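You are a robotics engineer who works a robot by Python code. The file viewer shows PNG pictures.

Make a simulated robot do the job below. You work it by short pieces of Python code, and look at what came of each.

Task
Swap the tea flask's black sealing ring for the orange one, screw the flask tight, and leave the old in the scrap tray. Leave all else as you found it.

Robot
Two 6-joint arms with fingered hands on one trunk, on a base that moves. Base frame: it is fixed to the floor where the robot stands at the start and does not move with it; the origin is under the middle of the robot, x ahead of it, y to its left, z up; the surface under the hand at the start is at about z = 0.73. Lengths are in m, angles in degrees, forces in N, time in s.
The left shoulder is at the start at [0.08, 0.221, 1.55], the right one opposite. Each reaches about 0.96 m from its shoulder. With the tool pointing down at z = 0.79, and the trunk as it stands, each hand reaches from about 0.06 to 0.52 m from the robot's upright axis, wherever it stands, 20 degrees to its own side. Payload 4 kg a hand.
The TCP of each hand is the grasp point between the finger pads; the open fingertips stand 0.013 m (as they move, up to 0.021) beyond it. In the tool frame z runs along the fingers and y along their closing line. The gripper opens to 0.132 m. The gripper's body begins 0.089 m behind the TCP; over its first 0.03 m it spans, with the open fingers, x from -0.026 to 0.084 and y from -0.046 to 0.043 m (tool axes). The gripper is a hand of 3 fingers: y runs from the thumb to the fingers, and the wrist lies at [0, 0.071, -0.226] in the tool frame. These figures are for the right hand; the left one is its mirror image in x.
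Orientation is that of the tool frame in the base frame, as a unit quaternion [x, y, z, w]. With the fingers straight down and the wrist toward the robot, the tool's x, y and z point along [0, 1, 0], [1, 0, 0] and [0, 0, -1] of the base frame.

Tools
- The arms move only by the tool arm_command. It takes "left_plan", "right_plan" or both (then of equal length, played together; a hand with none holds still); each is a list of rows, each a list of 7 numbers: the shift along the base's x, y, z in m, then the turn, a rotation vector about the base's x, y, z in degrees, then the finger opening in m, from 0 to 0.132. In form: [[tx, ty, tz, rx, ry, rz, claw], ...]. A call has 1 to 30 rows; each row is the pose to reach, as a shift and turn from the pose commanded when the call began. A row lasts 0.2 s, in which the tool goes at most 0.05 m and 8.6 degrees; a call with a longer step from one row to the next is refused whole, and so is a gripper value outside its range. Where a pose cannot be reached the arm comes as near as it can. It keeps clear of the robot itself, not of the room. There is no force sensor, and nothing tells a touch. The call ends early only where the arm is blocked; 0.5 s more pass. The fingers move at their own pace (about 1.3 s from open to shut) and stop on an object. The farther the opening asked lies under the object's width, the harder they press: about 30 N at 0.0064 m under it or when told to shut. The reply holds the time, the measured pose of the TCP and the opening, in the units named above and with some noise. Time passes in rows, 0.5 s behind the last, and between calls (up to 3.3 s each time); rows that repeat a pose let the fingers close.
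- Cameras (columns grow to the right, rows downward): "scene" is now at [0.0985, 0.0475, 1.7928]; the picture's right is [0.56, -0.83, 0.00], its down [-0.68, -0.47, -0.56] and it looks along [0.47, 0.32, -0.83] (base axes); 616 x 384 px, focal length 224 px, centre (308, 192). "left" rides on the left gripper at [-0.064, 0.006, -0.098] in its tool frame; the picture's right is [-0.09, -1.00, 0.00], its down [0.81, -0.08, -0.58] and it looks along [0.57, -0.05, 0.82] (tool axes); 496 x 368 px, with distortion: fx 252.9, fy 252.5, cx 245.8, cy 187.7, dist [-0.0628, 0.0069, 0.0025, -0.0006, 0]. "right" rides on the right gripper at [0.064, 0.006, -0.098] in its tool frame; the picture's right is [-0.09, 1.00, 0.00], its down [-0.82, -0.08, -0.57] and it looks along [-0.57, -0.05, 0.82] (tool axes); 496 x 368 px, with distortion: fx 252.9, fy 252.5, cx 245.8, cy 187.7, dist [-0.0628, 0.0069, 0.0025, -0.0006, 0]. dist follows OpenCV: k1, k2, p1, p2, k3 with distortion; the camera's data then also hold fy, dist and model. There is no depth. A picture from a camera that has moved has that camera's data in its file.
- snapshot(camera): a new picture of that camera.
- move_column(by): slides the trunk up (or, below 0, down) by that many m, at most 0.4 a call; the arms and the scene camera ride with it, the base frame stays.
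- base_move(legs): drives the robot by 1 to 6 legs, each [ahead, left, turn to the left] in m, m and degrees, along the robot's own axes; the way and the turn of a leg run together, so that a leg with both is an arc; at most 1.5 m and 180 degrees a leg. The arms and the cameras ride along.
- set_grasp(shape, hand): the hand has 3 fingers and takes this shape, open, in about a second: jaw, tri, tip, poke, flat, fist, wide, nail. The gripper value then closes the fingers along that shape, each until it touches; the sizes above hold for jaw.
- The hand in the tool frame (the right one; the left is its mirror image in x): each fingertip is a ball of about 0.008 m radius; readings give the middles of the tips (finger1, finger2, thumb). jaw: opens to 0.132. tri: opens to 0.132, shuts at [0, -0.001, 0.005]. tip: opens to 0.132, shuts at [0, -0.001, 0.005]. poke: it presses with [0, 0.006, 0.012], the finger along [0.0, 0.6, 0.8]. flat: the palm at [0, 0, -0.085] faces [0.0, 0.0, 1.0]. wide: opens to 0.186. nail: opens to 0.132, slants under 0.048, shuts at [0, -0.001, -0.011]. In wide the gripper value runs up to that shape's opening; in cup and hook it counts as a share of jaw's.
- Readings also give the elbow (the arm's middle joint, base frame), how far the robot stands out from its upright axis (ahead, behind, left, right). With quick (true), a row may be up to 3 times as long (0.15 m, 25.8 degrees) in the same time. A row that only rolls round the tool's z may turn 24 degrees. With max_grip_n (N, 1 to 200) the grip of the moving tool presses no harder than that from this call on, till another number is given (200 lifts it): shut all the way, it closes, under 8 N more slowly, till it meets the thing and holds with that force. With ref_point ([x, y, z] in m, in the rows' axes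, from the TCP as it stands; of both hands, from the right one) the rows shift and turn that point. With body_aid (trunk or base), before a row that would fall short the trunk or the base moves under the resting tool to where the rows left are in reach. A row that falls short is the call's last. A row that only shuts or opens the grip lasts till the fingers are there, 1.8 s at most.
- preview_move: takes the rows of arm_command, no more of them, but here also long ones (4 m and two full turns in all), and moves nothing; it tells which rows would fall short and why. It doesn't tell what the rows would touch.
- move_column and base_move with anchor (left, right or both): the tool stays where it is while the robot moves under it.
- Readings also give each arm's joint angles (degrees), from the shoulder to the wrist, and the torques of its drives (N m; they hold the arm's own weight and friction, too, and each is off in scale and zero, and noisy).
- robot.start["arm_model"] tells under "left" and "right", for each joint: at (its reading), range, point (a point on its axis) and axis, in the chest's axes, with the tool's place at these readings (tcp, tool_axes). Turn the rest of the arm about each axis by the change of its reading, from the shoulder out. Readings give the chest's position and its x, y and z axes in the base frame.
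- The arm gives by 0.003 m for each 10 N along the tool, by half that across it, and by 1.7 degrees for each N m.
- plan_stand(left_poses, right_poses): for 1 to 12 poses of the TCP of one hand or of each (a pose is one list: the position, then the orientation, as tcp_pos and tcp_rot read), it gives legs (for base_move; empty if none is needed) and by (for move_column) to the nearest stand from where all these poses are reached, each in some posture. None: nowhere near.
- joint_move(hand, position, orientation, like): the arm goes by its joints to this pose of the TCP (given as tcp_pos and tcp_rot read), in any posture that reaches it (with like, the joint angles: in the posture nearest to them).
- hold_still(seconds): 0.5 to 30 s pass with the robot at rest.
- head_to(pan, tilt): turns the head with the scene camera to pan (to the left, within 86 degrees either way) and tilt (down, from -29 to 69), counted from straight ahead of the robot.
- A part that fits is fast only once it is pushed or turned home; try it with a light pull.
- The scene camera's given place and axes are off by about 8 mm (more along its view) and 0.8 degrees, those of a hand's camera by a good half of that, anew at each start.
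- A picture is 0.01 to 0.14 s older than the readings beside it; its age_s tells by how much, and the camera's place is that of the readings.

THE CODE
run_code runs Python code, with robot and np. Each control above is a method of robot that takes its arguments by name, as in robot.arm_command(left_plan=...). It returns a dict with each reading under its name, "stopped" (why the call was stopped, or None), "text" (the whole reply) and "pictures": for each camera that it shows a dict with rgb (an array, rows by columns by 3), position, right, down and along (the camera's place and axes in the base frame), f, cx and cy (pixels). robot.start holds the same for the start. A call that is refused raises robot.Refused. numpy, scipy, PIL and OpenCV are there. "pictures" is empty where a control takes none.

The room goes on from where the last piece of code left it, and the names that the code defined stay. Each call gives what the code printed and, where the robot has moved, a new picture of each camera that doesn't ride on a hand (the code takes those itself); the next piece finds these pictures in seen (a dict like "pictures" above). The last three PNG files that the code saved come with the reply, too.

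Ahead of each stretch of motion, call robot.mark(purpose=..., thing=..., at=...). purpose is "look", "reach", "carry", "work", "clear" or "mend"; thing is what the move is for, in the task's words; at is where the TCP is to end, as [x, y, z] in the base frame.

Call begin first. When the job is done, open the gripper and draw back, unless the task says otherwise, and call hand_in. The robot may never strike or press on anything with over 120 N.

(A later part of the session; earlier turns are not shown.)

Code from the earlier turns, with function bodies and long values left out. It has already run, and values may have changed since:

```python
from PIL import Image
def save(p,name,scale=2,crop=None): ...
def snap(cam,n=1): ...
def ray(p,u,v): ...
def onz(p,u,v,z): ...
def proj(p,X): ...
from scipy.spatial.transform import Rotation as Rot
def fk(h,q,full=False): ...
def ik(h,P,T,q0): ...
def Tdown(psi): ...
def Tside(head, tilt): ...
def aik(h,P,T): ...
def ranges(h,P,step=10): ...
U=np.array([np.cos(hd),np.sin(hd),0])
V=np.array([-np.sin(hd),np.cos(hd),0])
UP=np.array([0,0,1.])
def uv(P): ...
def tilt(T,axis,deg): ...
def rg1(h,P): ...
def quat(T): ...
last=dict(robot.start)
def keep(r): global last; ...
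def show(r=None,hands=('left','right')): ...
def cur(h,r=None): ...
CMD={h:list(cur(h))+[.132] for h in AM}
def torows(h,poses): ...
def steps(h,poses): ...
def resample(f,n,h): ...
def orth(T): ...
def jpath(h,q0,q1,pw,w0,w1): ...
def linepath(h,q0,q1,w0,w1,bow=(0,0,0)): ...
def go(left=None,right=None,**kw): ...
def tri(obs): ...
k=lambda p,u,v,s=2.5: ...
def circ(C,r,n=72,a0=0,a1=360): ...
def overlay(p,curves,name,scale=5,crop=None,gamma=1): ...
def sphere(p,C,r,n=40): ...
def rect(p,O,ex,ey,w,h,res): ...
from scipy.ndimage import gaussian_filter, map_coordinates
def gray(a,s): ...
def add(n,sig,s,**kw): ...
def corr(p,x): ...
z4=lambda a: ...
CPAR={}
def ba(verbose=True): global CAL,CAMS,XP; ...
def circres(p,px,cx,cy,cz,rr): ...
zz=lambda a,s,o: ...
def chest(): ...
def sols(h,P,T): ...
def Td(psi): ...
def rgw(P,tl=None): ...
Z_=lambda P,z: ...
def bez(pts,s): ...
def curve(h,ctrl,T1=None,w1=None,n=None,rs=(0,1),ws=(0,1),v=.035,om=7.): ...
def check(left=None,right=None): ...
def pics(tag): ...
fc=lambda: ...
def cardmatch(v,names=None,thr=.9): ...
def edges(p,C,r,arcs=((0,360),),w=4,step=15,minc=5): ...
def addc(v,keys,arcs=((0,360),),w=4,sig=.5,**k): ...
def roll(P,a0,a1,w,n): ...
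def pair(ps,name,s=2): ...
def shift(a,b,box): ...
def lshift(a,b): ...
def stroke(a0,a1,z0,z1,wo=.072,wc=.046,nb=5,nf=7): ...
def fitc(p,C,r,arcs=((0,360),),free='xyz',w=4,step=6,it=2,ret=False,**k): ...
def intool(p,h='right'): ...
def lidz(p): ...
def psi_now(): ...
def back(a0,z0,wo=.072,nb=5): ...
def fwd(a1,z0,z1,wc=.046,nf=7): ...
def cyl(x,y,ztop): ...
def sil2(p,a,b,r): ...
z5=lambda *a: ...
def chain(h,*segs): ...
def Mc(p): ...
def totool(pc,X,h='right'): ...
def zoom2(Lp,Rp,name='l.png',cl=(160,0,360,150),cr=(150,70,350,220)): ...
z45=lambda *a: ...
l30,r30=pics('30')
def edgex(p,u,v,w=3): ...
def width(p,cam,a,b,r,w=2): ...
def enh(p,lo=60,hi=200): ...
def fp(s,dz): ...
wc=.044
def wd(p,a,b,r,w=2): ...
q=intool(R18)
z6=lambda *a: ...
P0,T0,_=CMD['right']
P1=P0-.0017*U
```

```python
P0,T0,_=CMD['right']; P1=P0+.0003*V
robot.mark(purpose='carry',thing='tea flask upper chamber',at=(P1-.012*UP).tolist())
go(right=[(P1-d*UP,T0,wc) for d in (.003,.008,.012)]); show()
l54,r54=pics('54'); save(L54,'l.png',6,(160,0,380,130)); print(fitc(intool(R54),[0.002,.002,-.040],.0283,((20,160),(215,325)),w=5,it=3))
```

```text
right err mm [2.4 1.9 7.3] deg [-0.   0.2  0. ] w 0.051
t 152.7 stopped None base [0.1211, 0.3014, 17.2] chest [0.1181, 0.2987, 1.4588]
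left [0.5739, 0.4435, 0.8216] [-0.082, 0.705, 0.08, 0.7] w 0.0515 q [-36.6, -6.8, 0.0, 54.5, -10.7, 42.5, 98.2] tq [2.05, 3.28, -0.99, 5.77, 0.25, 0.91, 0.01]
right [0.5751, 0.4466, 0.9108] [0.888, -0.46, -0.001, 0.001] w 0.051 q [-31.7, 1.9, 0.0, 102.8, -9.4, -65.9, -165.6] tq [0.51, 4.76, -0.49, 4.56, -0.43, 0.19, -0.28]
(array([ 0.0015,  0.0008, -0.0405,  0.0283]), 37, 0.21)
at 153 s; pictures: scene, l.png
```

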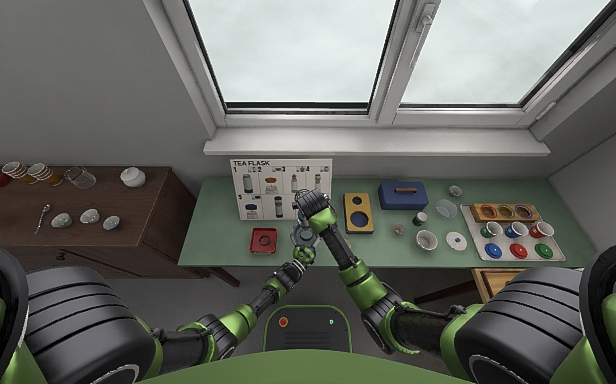

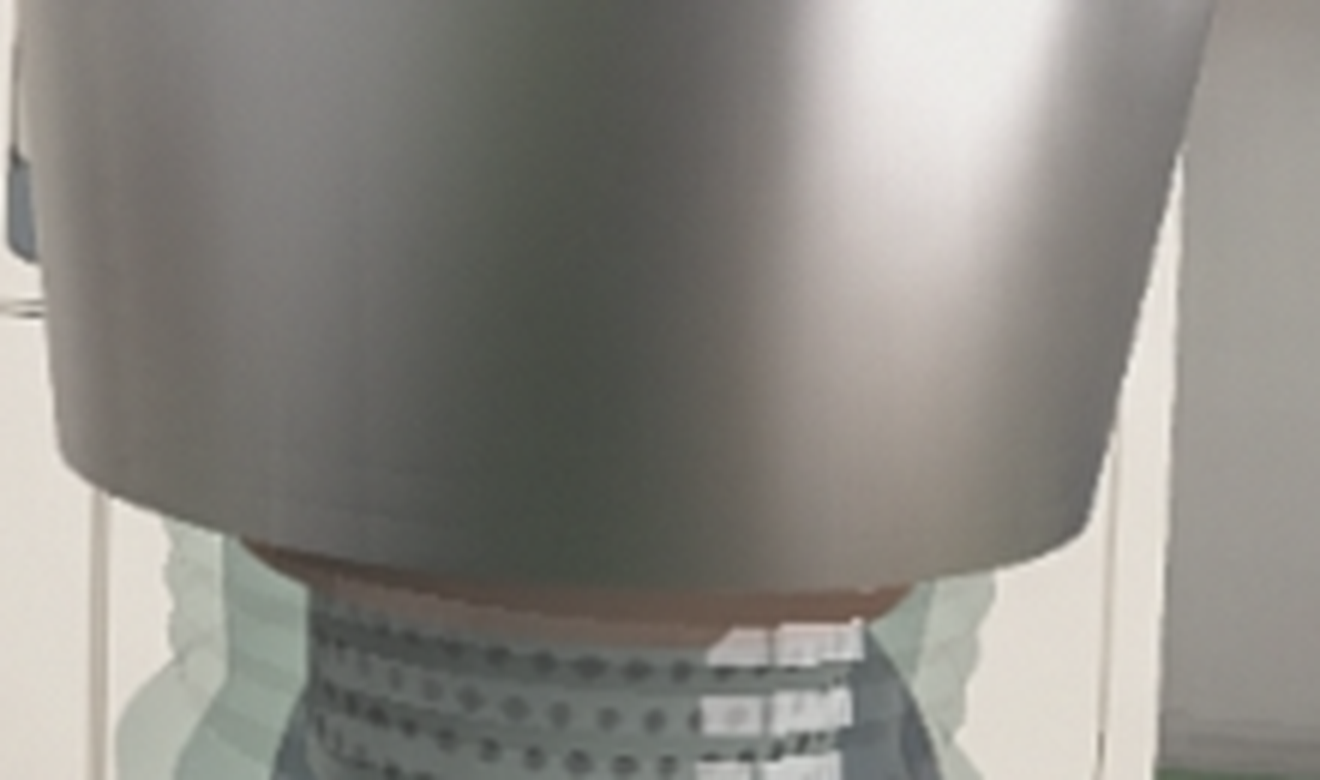

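```python
def collar(p,guess=None):
    """collar's lower edge in the left camera (fixed to the body): centre height and place"""
    q=dict(l30,rgb=p['rgb']); best=None
    for z in ([guess] if guess else np.arange(.853,.872,.001)):
        try: x=fitc(q,[.5770,.4430,z],.0297,((15,165),),free='z',w=2.5,step=4,it=2,minc=3,ret=True)
        except Exception: continue
        if x[1]>18 and (best is None or x[1]/(x[2]+.2)>best[1]/(best[2]+.2)): best=x
    return best[:3]
def lean(p,rows=(4,55)):
    o=[]
    for us in ((164,168),(361,347)):
        e=[edgex(p,u,v,6) for u,v in zip(us,rows)]; a,b=[ray(l30,*x) for x in e]; n=np.cross(a,b); n/=np.linalg.norm(n); o.append(round(float(np.degrees(np.arcsin(n[2]))*np.sign(n@V)),1))
    return o
C,t=sil2(l30,*z6((60,450),(1085,530)),.0297); print(uv(C),t,collar(L54),lean(L54))
FC=Z_(CMD['right'][0],0); P=Z_(FC,.9075)
robot.mark(purpose='work',thing='tea flask upper chamber',at=P.tolist())
pr=[(P,Td(198),wc),(P,Td(192),wc)]+roll(P,192,105,wc,8); assert check(right=pr)
go(right=pr); show()
l55,r55=pics('55'); save(L55,'l.png',6,(160,0,380,130)); print(collar(L55),lean(L55)); lidz(R55)
```

```text
[0.6814 0.252  0.8694] -1.2190488508406936 (array([0.577 , 0.443 , 0.8579, 0.0297]), 20, 1.19) [-2.0, -0.8]
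right 10 [ 0.004 12.914]
every row is in reach
right err mm [ 1.6 -0.1  0.3] deg [ 0.1 -0.2  0.1] w 0.0513
t 155.2 stopped None base [0.1211, 0.3014, 17.2] chest [0.1202, 0.3009, 1.4599]
left [0.5736, 0.4439, 0.8216] [-0.083, 0.705, 0.079, 0.7] w 0.0515 q [-36.7, -7.1, 0.0, 54.9, -10.7, 42.5, 98.3] tq [1.19, 3.98, -1.2, 5.59, -0.04, 0.7, 0.02]
right [0.5743, 0.4446, 0.9078] [-0.278, 0.96, 0.0, 0.002] w 0.0513 q [-38.0, 15.2, 0.0, 85.4, -40.3, -112.5, -79.1] tq [-1.46, 11.98, -0.39, 9.53, -0.15, 0.03, 0.03]
(array([0.577 , 0.443 , 0.8627, 0.0297]), 19, 0.53) [-0.8, -1.1]
lid in tool [ 0.0028  0.0012 -0.0405  0.0283] top z 0.9483
at 155 s; pictures: scene, l.png
```

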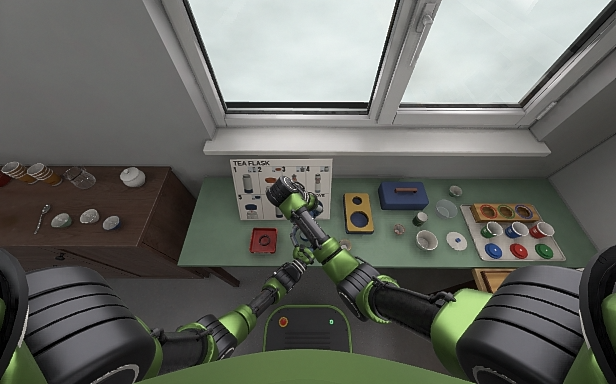

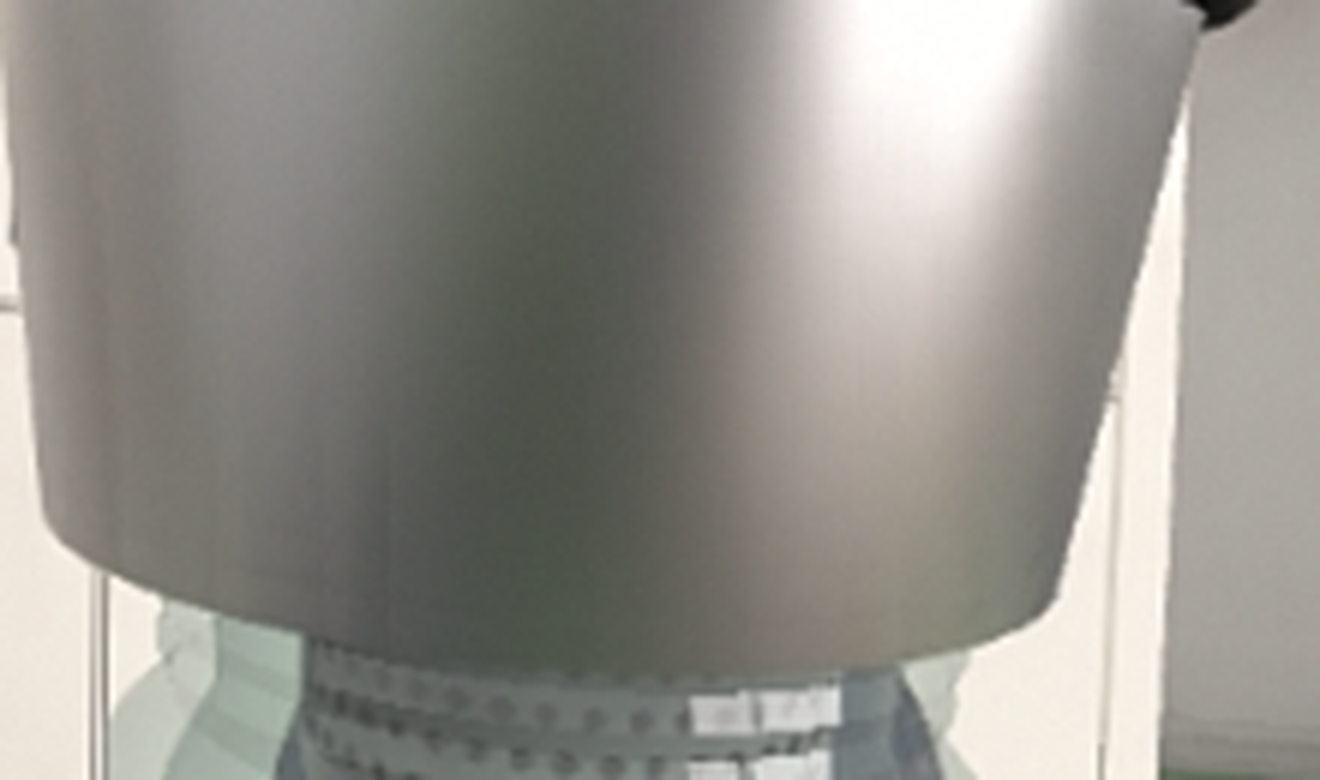

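```python
C,t=sil2(l30,*z6((43,518),(1053,603)),.0297); print(uv(C),t)
P0,T0,_=CMD['right']
go(right=[(P0-.002*UP,T0,wc),(P0-.005*UP,T0,wc)]); show(hands=('right',))
l56,r56=pics('56'); lidz(R56)
a=Image.fromarray(L55['rgb'][40:150,155:375]).resize((880,440),Image.BICUBIC); b=Image.fromarray(L56['rgb'][40:150,155:375]).resize((880,440),Image.BICUBIC); Image.fromarray(np.hstack([a,b])).save('l.png')
def edgey(p,u,v,w):
    im=p['rgb'].astype(float); s=np.arange(-w-1,w+1.01,.1)
    pr=np.mean([np.stack([map_coordinates(im[...,k],[v+s,np.full_like(s,u+o)],order=1) for k in range(3)],1) for o in (-1,0,1)],0)
    g=np.linalg.norm(gaussian_filter(pr,(6,0),order=(1,0),mode='nearest'),axis=1); j=g[10:-10].argmax()+10; return (u,round(v+s[j],2))
def colz(p,v0,w=10):
    """height of the collar's lower edge from where it shows against the card, left and right"""
    o=[]
    for u,dv in ((175,0),(328,10)):
        e=edgey(p,u,v0+dv,w); d=ray(l30,*e); oo=l30['position']; c2=(.6812*U+.252*V)[:2]-oo[:2]; h=d[:2]/np.linalg.norm(d[:2]); b=h@c2; t=b-np.sqrt(max(0,b*b-c2@c2+.0297**2))
        o.append((e,round(float(oo[2]+t*d[2]/np.linalg.norm(d[:2])),4)))
    return o
print(colz(L55,95),colz(L56,102))
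```

```text
[0.6806 0.253  0.8657] -0.729592895253195
right err mm [ 1.7 -0.3  0.4] deg [-0.  -0.3 -0. ] w 0.0512
t 155.9 stopped None base [0.1212, 0.3014, 17.2] chest [0.12, 0.3009, 1.46]
right [0.5744, 0.4444, 0.9029] [-0.277, 0.961, -0.001, 0.002] w 0.0512 q [-38.0, 15.3, 0.0, 84.6, -40.1, -112.1, -78.6] tq [-2.34, 11.56, -0.17, 9.27, 0.24, 0.56, 0.13]
lid in tool [ 0.0029  0.001  -0.0407  0.0283] top z 0.9436
[((175, np.float64(93.6)), 0.8649), ((328, np.float64(105.0)), 0.8668)] [((175, np.float64(105.6)), 0.8609), ((328, np.float64(116.3)), 0.8628)]
at 156 s; pictures: scene, l.png
```

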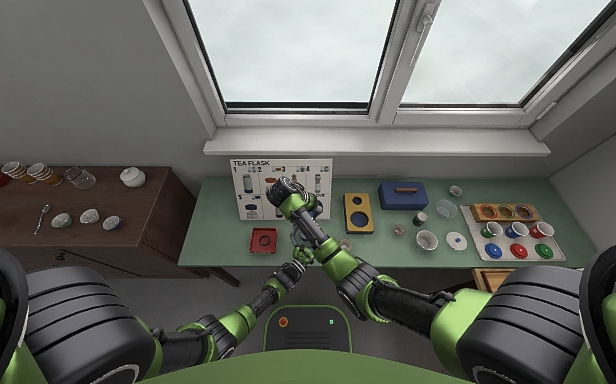

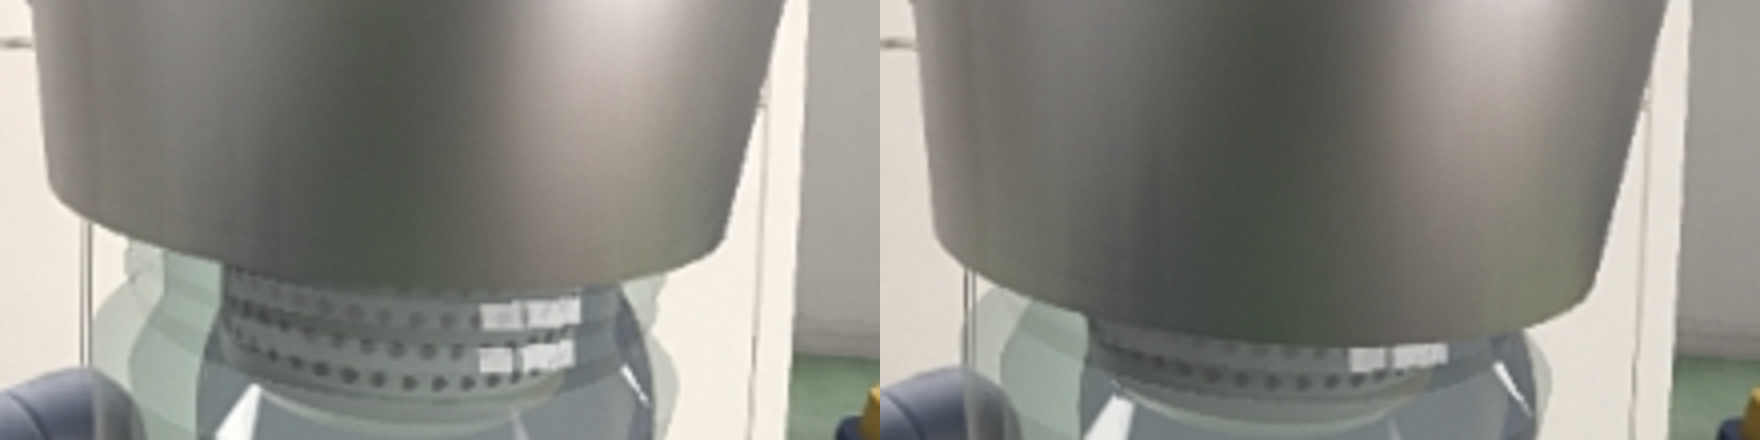

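```python
FC=Z_(CMD['right'][0],0)
pr=back(198,.9045); assert check(right=pr); go(right=pr); show(hands=('right',))
l57,r57=pics('57'); x=lidz(R57); print(colz(L57,104))
zoom2(L57,R57,cl=(160,30,360,180))
```

```text
right 7 [ 0.002 22.171]
every row is in reach
right err mm [1.6 1.4 0.3] deg [ 0.1  0.1 -0.1] w 0.071
t 158.6 stopped None base [0.1211, 0.3014, 17.2] chest [0.1199, 0.3007, 1.4599]
right [0.5743, 0.4461, 0.9048] [0.887, -0.461, -0.001, 0.0] w 0.071 q [-31.8, 1.5, 0.0, 102.4, -9.7, -65.0, -165.2] tq [-0.13, 7.81, -0.32, 10.93, -0.21, 0.66, -0.08]
lid in tool [ 0.0032  0.0017 -0.0394  0.0283] top z 0.9442
[((175, np.float64(103.7)), 0.8615), ((328, np.float64(118.6)), 0.8618)]
at 159 s; pictures: scene, l.png
```

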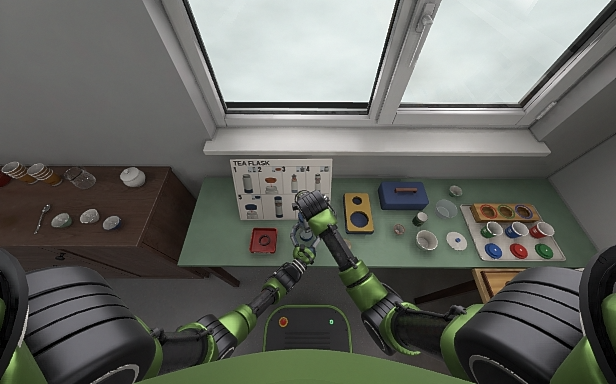

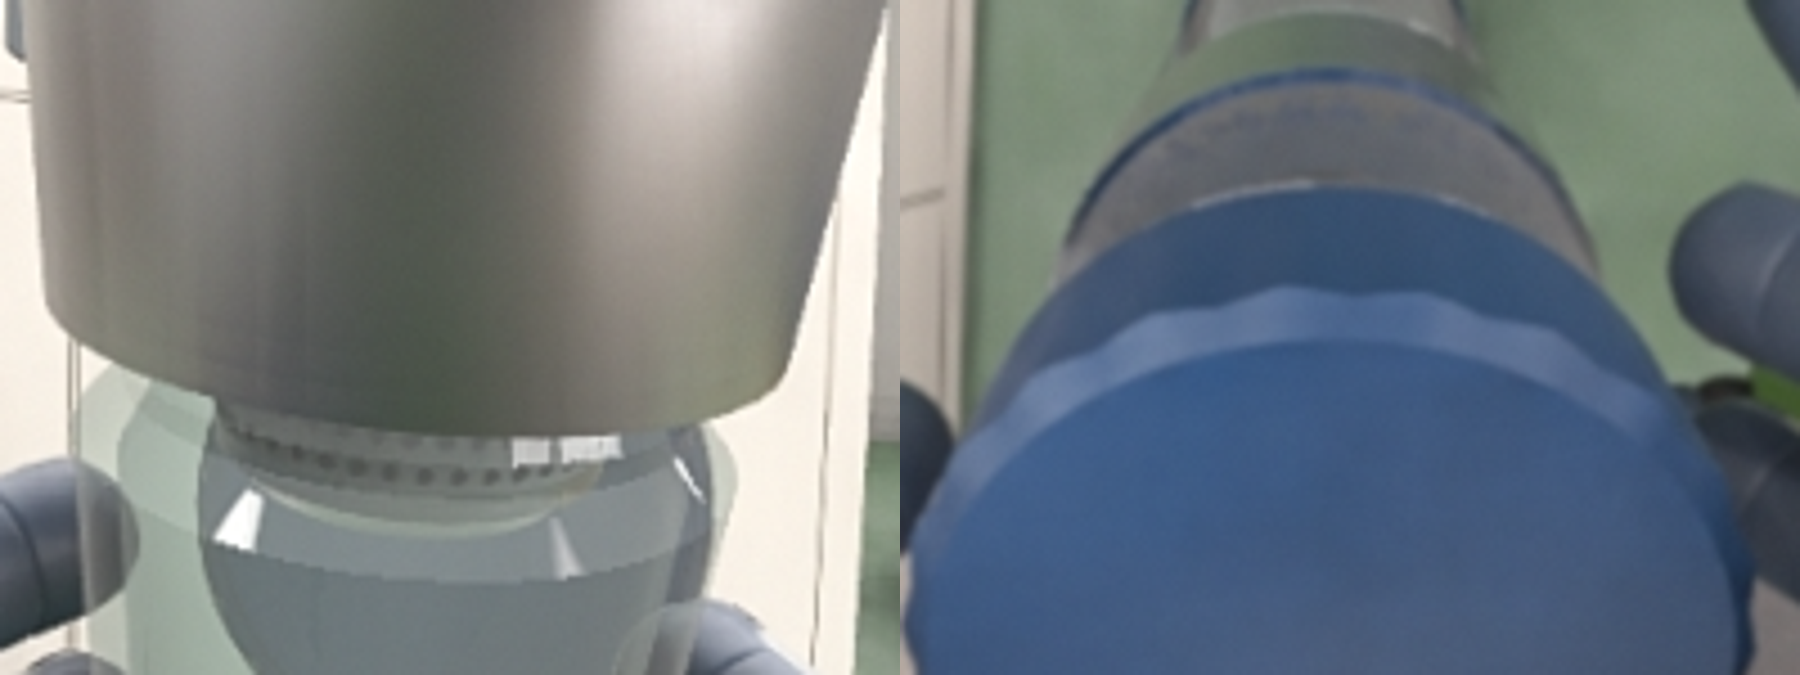

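```python
FC=Z_(FC+Td(198)@[.0016,.0006,0],0)
pr=fwd(104,.9045,.902,wc=wc); assert check(right=pr); go(right=pr); show()
l58,r58=pics('58'); lidz(R58); print(colz(L58,106)); screwed=94
zoom2(L58,R58,cl=(160,30,360,180))
```

```text
right 11 [ 0.002 15.034]
every row is in reach
right err mm [ 2.8  0.1 -0.5] deg [ 0.  -0.1  0.1] w 0.0501
t 161.8 stopped None base [0.1211, 0.3014, 17.2] chest [0.1195, 0.3022, 1.4604]
left [0.5738, 0.4434, 0.8225] [-0.083, 0.706, 0.08, 0.699] w 0.051 q [-36.5, -7.0, 0.0, 54.8, -11.0, 42.5, 98.5] tq [0.17, 3.83, -1.24, 5.53, -0.36, 0.81, 0.05]
right [0.5759, 0.4432, 0.9015] [-0.27, 0.963, 0.0, 0.001] w 0.0501 q [-37.7, 15.3, 0.0, 84.6, -39.7, -112.5, -78.0] tq [-0.19, 10.96, -0.23, 7.99, -0.24, 0.74, 0.37]
lid in tool [ 0.0013  0.0011 -0.0399  0.0283] top z 0.9414
[((175, np.float64(106.4)), 0.8606), ((328, np.float64(118.7)), 0.8618)]
at 162 s; pictures: scene, l.png
```

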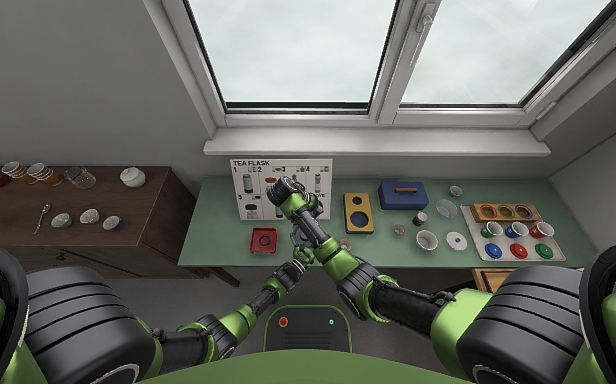

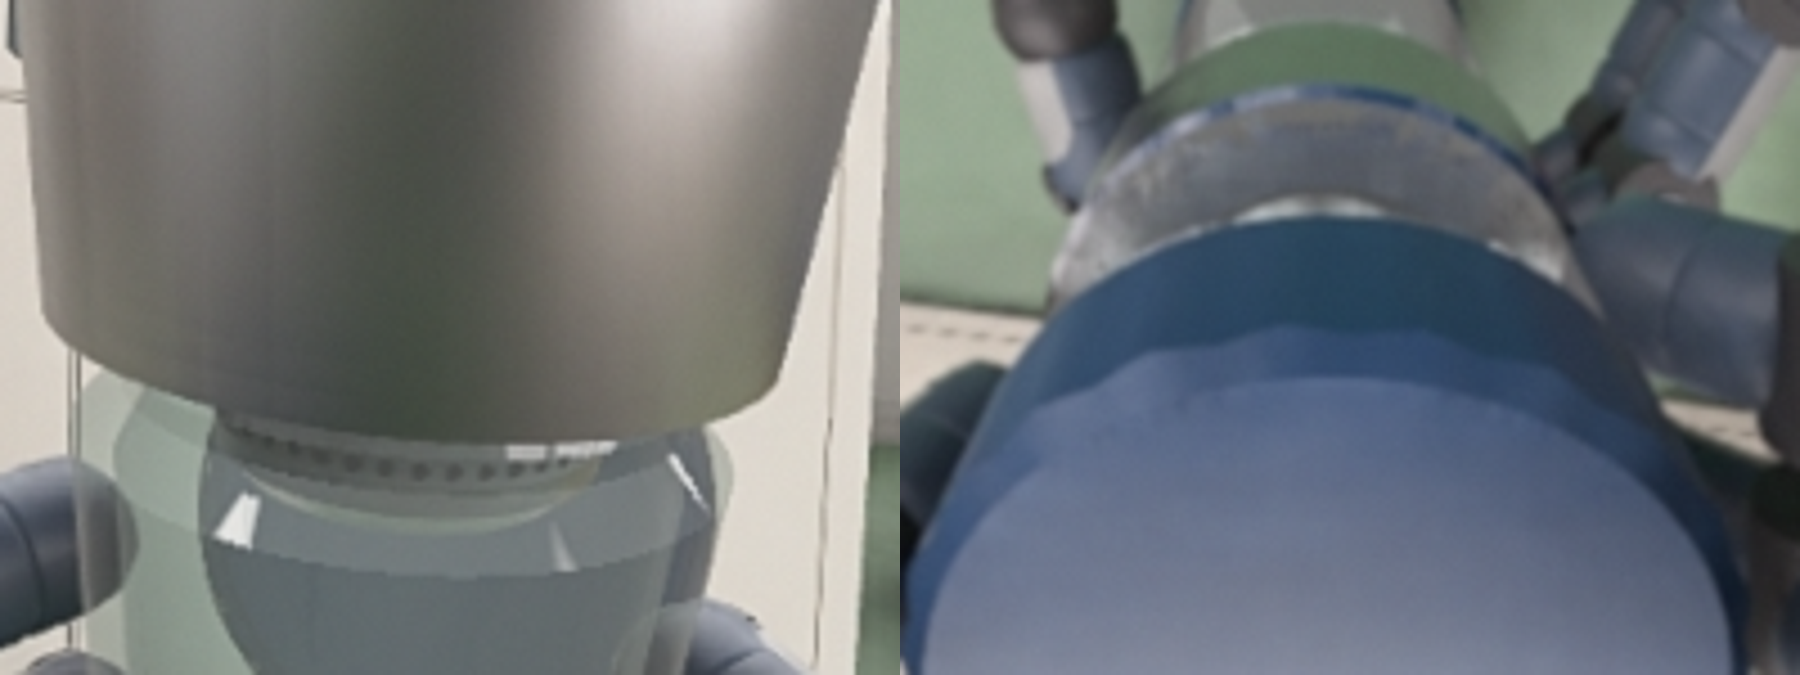

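```python
def gap(p,v0):
    a=edgey(p,265,v0,4.5)[1]; b=edgey(p,265,158.5,4)[1]; return a,b,round(b-a,2)
print(gap(L57,126.5),gap(L58,128))
def lag():
    P,T=cur('right'); return round(float(np.degrees(Rot.from_matrix(T@CMD['right'][1].T).as_rotvec()[2])),2)
v0=128; z0=.9035; HIST=[L58]
for i in range(4):
    pr=stroke(198,104,z0,z0-.002,wc=wc); go(right=pr); screwed+=94
    l59,r59=pics('59'); g=gap(L59,v0+2.5); v0=g[0]; HIST.append(L59)
    print(screwed,g,'lag',lag(),last['right_joint torques'],last['left_joint torques']); lidz(R59)
    z0-=.0008
    if abs(lag())>.8: break
zoom2(L59,R59,cl=(160,30,360,180))
```

```text
(np.float64(126.6), np.float64(159.0), np.float64(32.4)) (np.float64(128.4), np.float64(157.8), np.float64(29.4))
right err mm [0.5 1.4 1.7] deg [-0.   0.1  0.1] w 0.0508
188 (np.float64(130.1), np.float64(157.3), np.float64(27.2)) lag 0.12 [-0.43, 11.6, -0.39, 8.8, -0.58, 0.7, 0.35] [0.28, 2.75, -1.08, 5.87, -0.36, 0.93, 0.0]
lid in tool [ 0.0005  0.0013 -0.0399  0.0283] top z 0.9431
right err mm [0.3 1.5 2. ] deg [0.  0.3 0.1] w 0.0505
282 (np.float64(132.6), np.float64(157.3), np.float64(24.7)) lag 0.12 [-0.09, 12.17, -0.27, 9.44, -0.53, 0.72, 0.39] [0.05, 3.49, -1.43, 5.78, -0.43, 0.94, 0.02]
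lid in tool [ 0.0187  0.0026 -0.0787  0.0283] top z 0.9814
right err mm [-0.3  0.2  1.2] deg [-0.   0.1  0.1] w 0.0503
376 (np.float64(136.4), np.float64(158.2), np.float64(21.8)) lag 0.12 [-0.61, 11.84, 0.06, 8.95, -0.37, 0.6, 0.3] [-0.25, 3.24, -0.74, 6.06, -0.33, 0.71, -0.06]
lid in tool [ 0.0054  0.0002 -0.0489  0.0283] top z 0.95
right err mm [0.7 0.1 1.6] deg [0.  0.3 0.1] w 0.0508
470 (np.float64(139.2), np.float64(158.2), np.float64(19.0)) lag 0.12 [-0.28, 11.22, -0.49, 8.07, -0.37, 0.87, 0.46] [0.03, 3.37, -1.25, 5.05, -0.55, 1.01, 0.04]
lid in tool [ 0.0011 -0.0012 -0.0371  0.0283] top z 0.9378
at 185 s; pictures: scene, l.png
```

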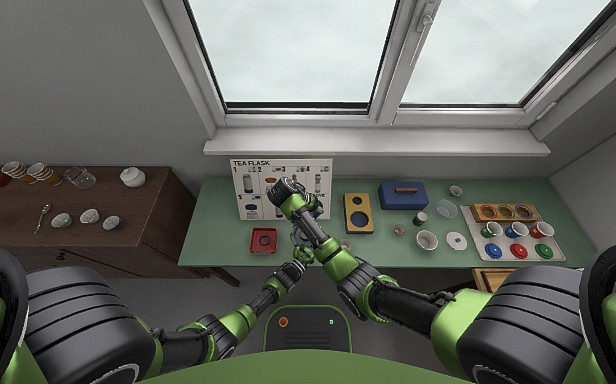

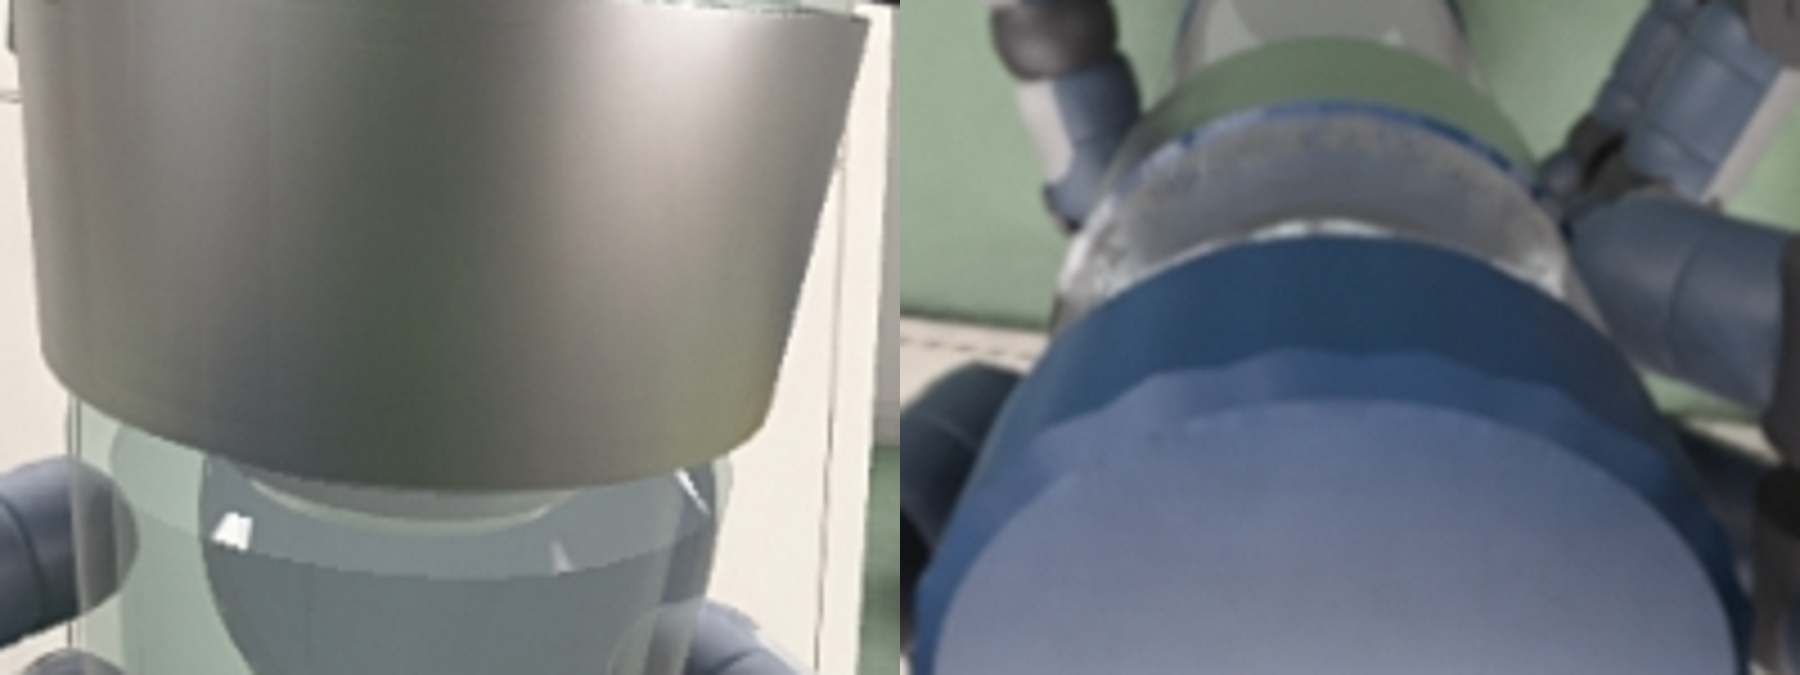

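```python
def lyaw():
    P,T=cur('left'); return round(float(np.degrees(Rot.from_matrix(T@CMD['left'][1].T).as_rotvec()[2])),2)
for i in range(2):
    pr=stroke(198,104,z0,z0-.0015,wc=wc); go(right=pr); screwed+=94
    l60,r60=pics('60'); g=gap(L60,v0+2.5); v0=g[0]; HIST.append(L60)
    print(screwed,g,'lag',lag(),lyaw(),last['right_joint torques'],last['left_joint torques'])
    z0-=.0006
    if abs(lag())>.6: break
zoom2(L60,R60,cl=(160,30,360,180))
```

```text
right err mm [0.9 0.9 0.1] deg [-0.   0.1 -0.1] w 0.0502
564 (np.float64(140.7), np.float64(157.3), np.float64(16.6)) lag -0.1 0.04 [-0.21, 12.0, 0.05, 8.97, -0.87, 0.64, 0.36] [0.03, 2.8, -1.04, 5.37, -0.33, 1.02, 0.06]
right err mm [0.4 1.  1.1] deg [-0.   0.1  0.1] w 0.0503
658 (np.float64(143.7), np.float64(157.3), np.float64(13.6)) lag 0.12 0.04 [0.05, 11.48, -0.48, 8.06, -0.44, 0.95, 0.46] [-0.18, 3.58, -1.27, 5.74, -0.62, 0.95, 0.08]
at 197 s; pictures: scene, l.png
```

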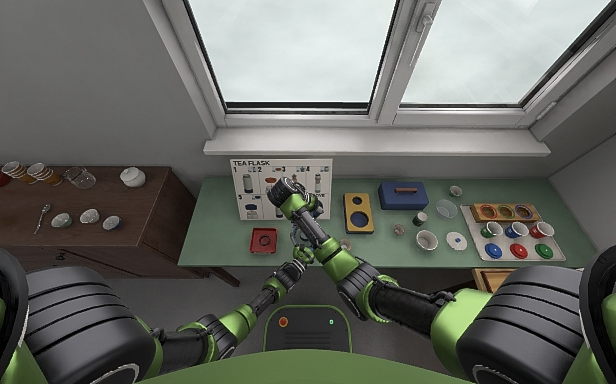

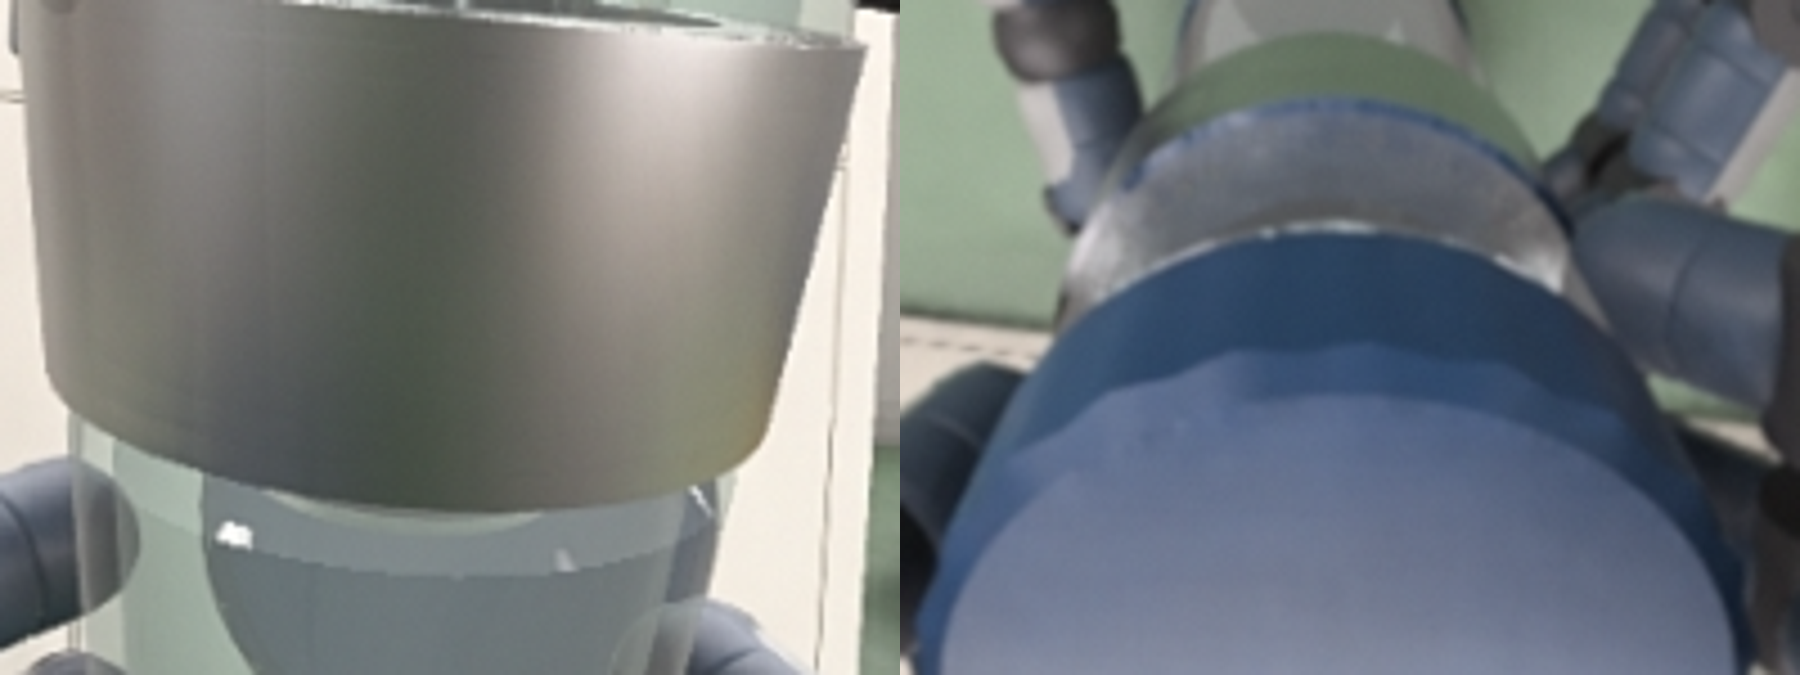

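```python
P=Z_(FC,z0-.001)
pr=back(198,z0)+fwd(198-40,z0,z0-.001,wc=wc,nf=3) if False else None
def stroke2(a0,a1,z0,z1,nf):
    b=back(a0,z0); keep_=CMD['right']; CMD['right']=list(b[-1]); f=fwd(a1,z0,z1,wc=wc,nf=nf); CMD['right']=keep_; return b+f
go(right=stroke2(198,153,z0,z0-.001,4)); screwed+=45
def report(tag):
    global v0
    pics(tag); Lp=globals()['L'+tag]; g=gap(Lp,v0+.5); v0=g[0]; HIST.append(Lp); RH.append(globals()['R'+tag])
    print(screwed,g,'lag',lag(),lyaw(),last['right_joint torques'],last['left_joint torques'])
RH=[]; report('61')
while lag()<.6 and psi_now()>120:
    a=psi_now(); go(right=[(P,Td(a-8),wc),(P,Td(a-16),wc)]); screwed+=16; report('62')
zoom2(HIST[-1],RH[-1],cl=(160,30,360,180))
```

```text
right err mm [ 0.3 -0.5  0. ] deg [-0.3  0.2  0.3] w 0.0506
703 (np.float64(147.7), np.float64(160.7), np.float64(13.0)) lag 0.31 0.04 [-1.48, 9.3, -0.44, 10.6, -0.18, 0.59, 0.2] [0.13, 4.14, -1.43, 6.37, 0.01, 0.75, -0.06]
right err mm [ 0.5 -0.5  0. ] deg [0.  0.2 0.1] w 0.0506
719 (np.float64(147.5), np.float64(159.8), np.float64(12.3)) lag 0.07 0.04 [-1.87, 11.39, -0.28, 10.65, -0.27, 0.6, 0.3] [-0.16, 3.96, -0.7, 6.1, -0.32, 0.77, 0.07]
right err mm [ 0.4 -0.8 -0.1] deg [0.  0.3 0.2] w 0.0508
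735 (np.float64(147.3), np.float64(159.7), np.float64(12.4)) lag 0.21 -0.13 [-1.79, 12.06, -0.24, 10.3, -0.31, 0.57, 0.42] [-0.18, 4.19, -1.14, 6.0, -0.48, 0.68, 0.06]
right err mm [ 0.6 -0.8 -0.1] deg [0.  0.4 0.6] w 0.0507
751 (np.float64(146.4), np.float64(158.2), np.float64(11.8)) lag 0.57 -0.38 [-0.65, 13.18, -0.3, 10.28, -0.35, 0.49, 0.74] [-0.55, 3.27, -1.01, 5.64, -0.44, 0.84, 0.09]
at 206 s; pictures: scene, l.png
```

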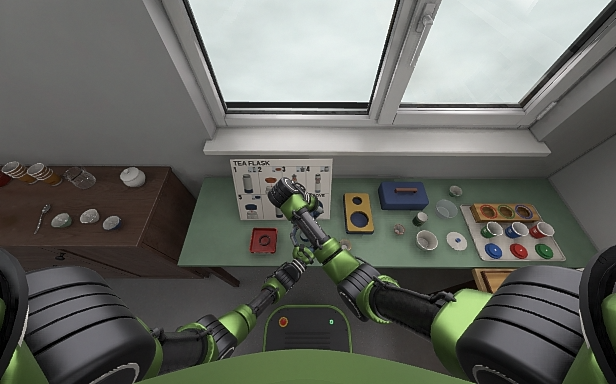

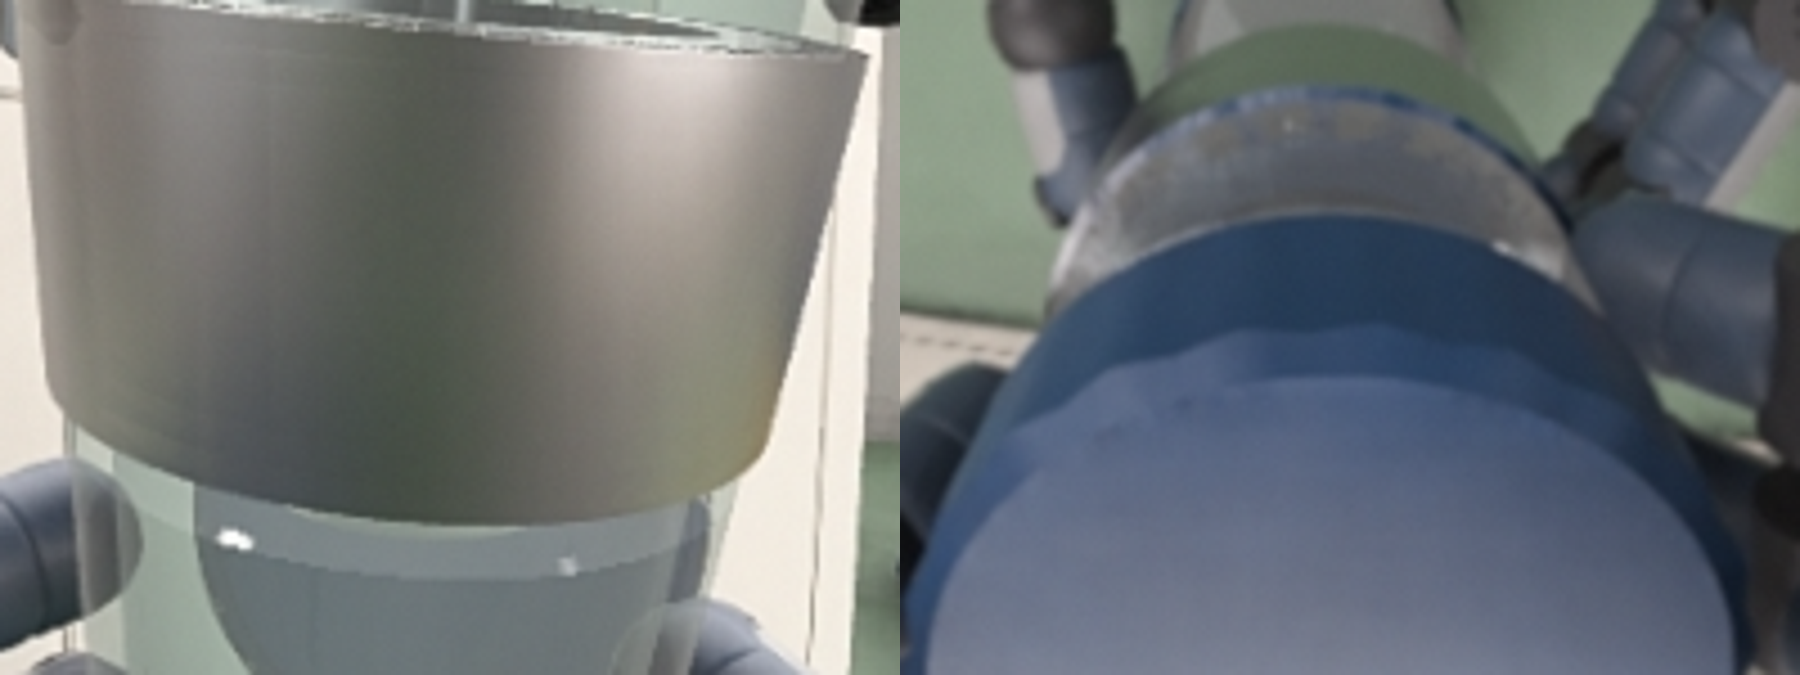

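```python
go(right=stroke2(170,156,z0,z0-.001,2)); screwed+=14; report('63')
def facets(a,b): return shift(a,b,(215,130,290,165))
n0=len(RH)-1
for i in range(3):
    if lag()>1.6: break
    a=psi_now(); go(right=[(P,Td(a-5),wc),(P,Td(a-10),wc)]); screwed+=10; report('64'); print('lid slip',facets(RH[-2],RH[-1]))
ims=[np.vstack([HIST[-j]['rgb'][100:200,160:360],RH[-j]['rgb'][110:210,145:345]]) for j in range(len(RH)-n0,0,-1)]
a=np.hstack(ims); Image.fromarray(a).resize((int(a.shape[1]*2.4),int(a.shape[0]*2.4)),Image.BICUBIC).save('l.png')
```

```text
right err mm [0.7 1.6 1.2] deg [-0.1  0.5  1.1] w 0.05
765 (np.float64(149.0), np.float64(160.7), np.float64(11.7)) lag 1.12 -0.86 [-0.1, 10.18, -0.18, 10.41, -0.98, 0.51, 0.67] [1.68, 2.23, -1.08, 6.08, 0.27, 0.78, 0.09]
right err mm [0.4 2.  0.8] deg [-0.2  0.4  1.6] w 0.0499
775 (np.float64(151.6), np.float64(162.5), np.float64(10.9)) lag 1.59 -1.19 [1.54, 10.53, -0.24, 9.56, -1.11, 0.43, 0.92] [0.55, 1.83, -1.21, 4.98, 0.07, 0.87, 0.06]
lid slip [-2.97 -3.16]
right err mm [-1.   1.2 -0.4] deg [-0.   0.3  1.1] w 0.05
785 (np.float64(151.6), np.float64(159.9), np.float64(8.3)) lag 1.07 -0.54 [2.03, 11.41, -0.61, 9.64, -1.58, 1.09, 0.82] [-0.51, 0.1, -1.42, 4.71, -0.24, 1.14, -0.06]
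lid slip [-4.38 -3.21]
right err mm [-1.4  1.2 -0.1] deg [0.4 0.8 0.8] w 0.05
795 (np.float64(152.8), np.float64(162.2), np.float64(9.4)) lag 0.8 -0.45 [2.12, 11.72, -0.24, 9.42, -1.48, 1.1, 0.78] [-2.06, -0.62, -1.01, 4.65, -0.53, 0.96, 0.1]
lid slip [-5.34  1.49]
at 214 s; pictures: scene, l.png
```

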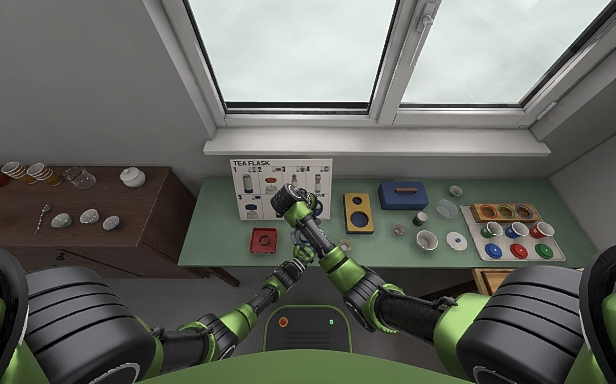

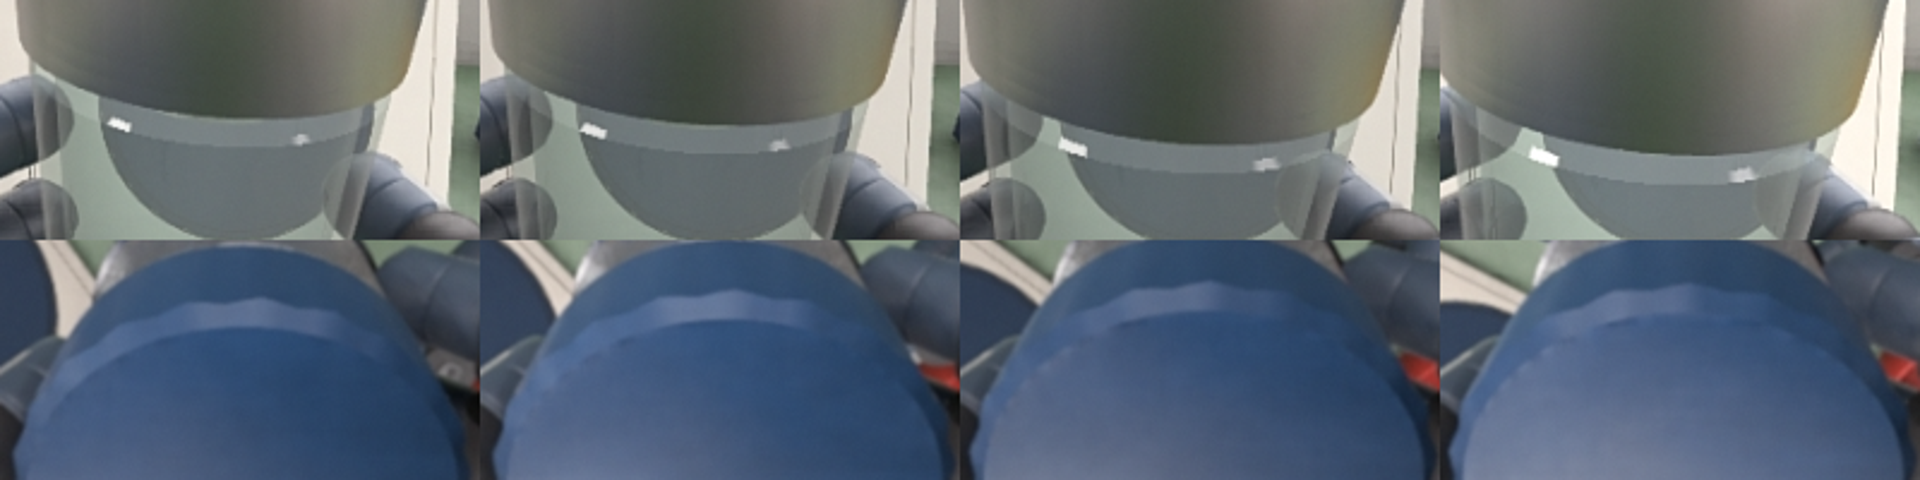

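```python
show(); print(last['left_fingertips'],last['right_fingertips'])
l64=corr(L64,CAL['left']); r64=corr(R64,CAL['right'])
b=fitc(l64,[.574,.443,CPAR['zb']],CPAR['rb'],((200,340),(30,150)),free='xyz',w=7,it=3); print('boot',uv(b[0][:3]),b[1:])
P_,T_=cur('right'); t_=fitc(r64,P_+T_@[.003,0,-.038],.0283,((20,160),(215,325)),w=7,it=3); print('lid',uv(t_[0][:3]),t_[1:])
pair([L60,L64],'l.png',1.8); pair([R60,R64],'r.png',1.8)
```

```text
t 214.0 stopped None base [0.1212, 0.3014, 17.2] chest [0.1203, 0.3014, 1.4594]
left [0.5787, 0.444, 0.824] [-0.08, 0.705, 0.077, 0.7] w 0.0464 q [-35.7, -6.6, 0.0, 54.5, -12.9, 42.7, 99.8] tq [-2.06, -0.62, -1.01, 4.65, -0.53, 0.96, 0.1]
right [0.5717, 0.4443, 0.898] [-0.454, 0.891, 0.006, -0.005] w 0.05 q [-38.4, 11.0, 0.0, 89.9, -39.9, -99.4, -95.9] tq [2.12, 11.72, -0.24, 9.42, -1.48, 1.1, 0.78]
[[-0.0117, 0.0317, 0.0054], [0.0121, 0.0328, 0.0055], [0.0, -0.0308, 0.0037]] [[0.012, 0.0343, 0.0056], [-0.0119, 0.033, 0.0048], [0.0001, -0.0304, 0.0029]]
boot [0.6741 0.2572 0.7587] (41, 0.17)
lid [0.6737 0.2518 0.938 ] (31, 0.55)
at 214 s; pictures: l.png, r.png
```

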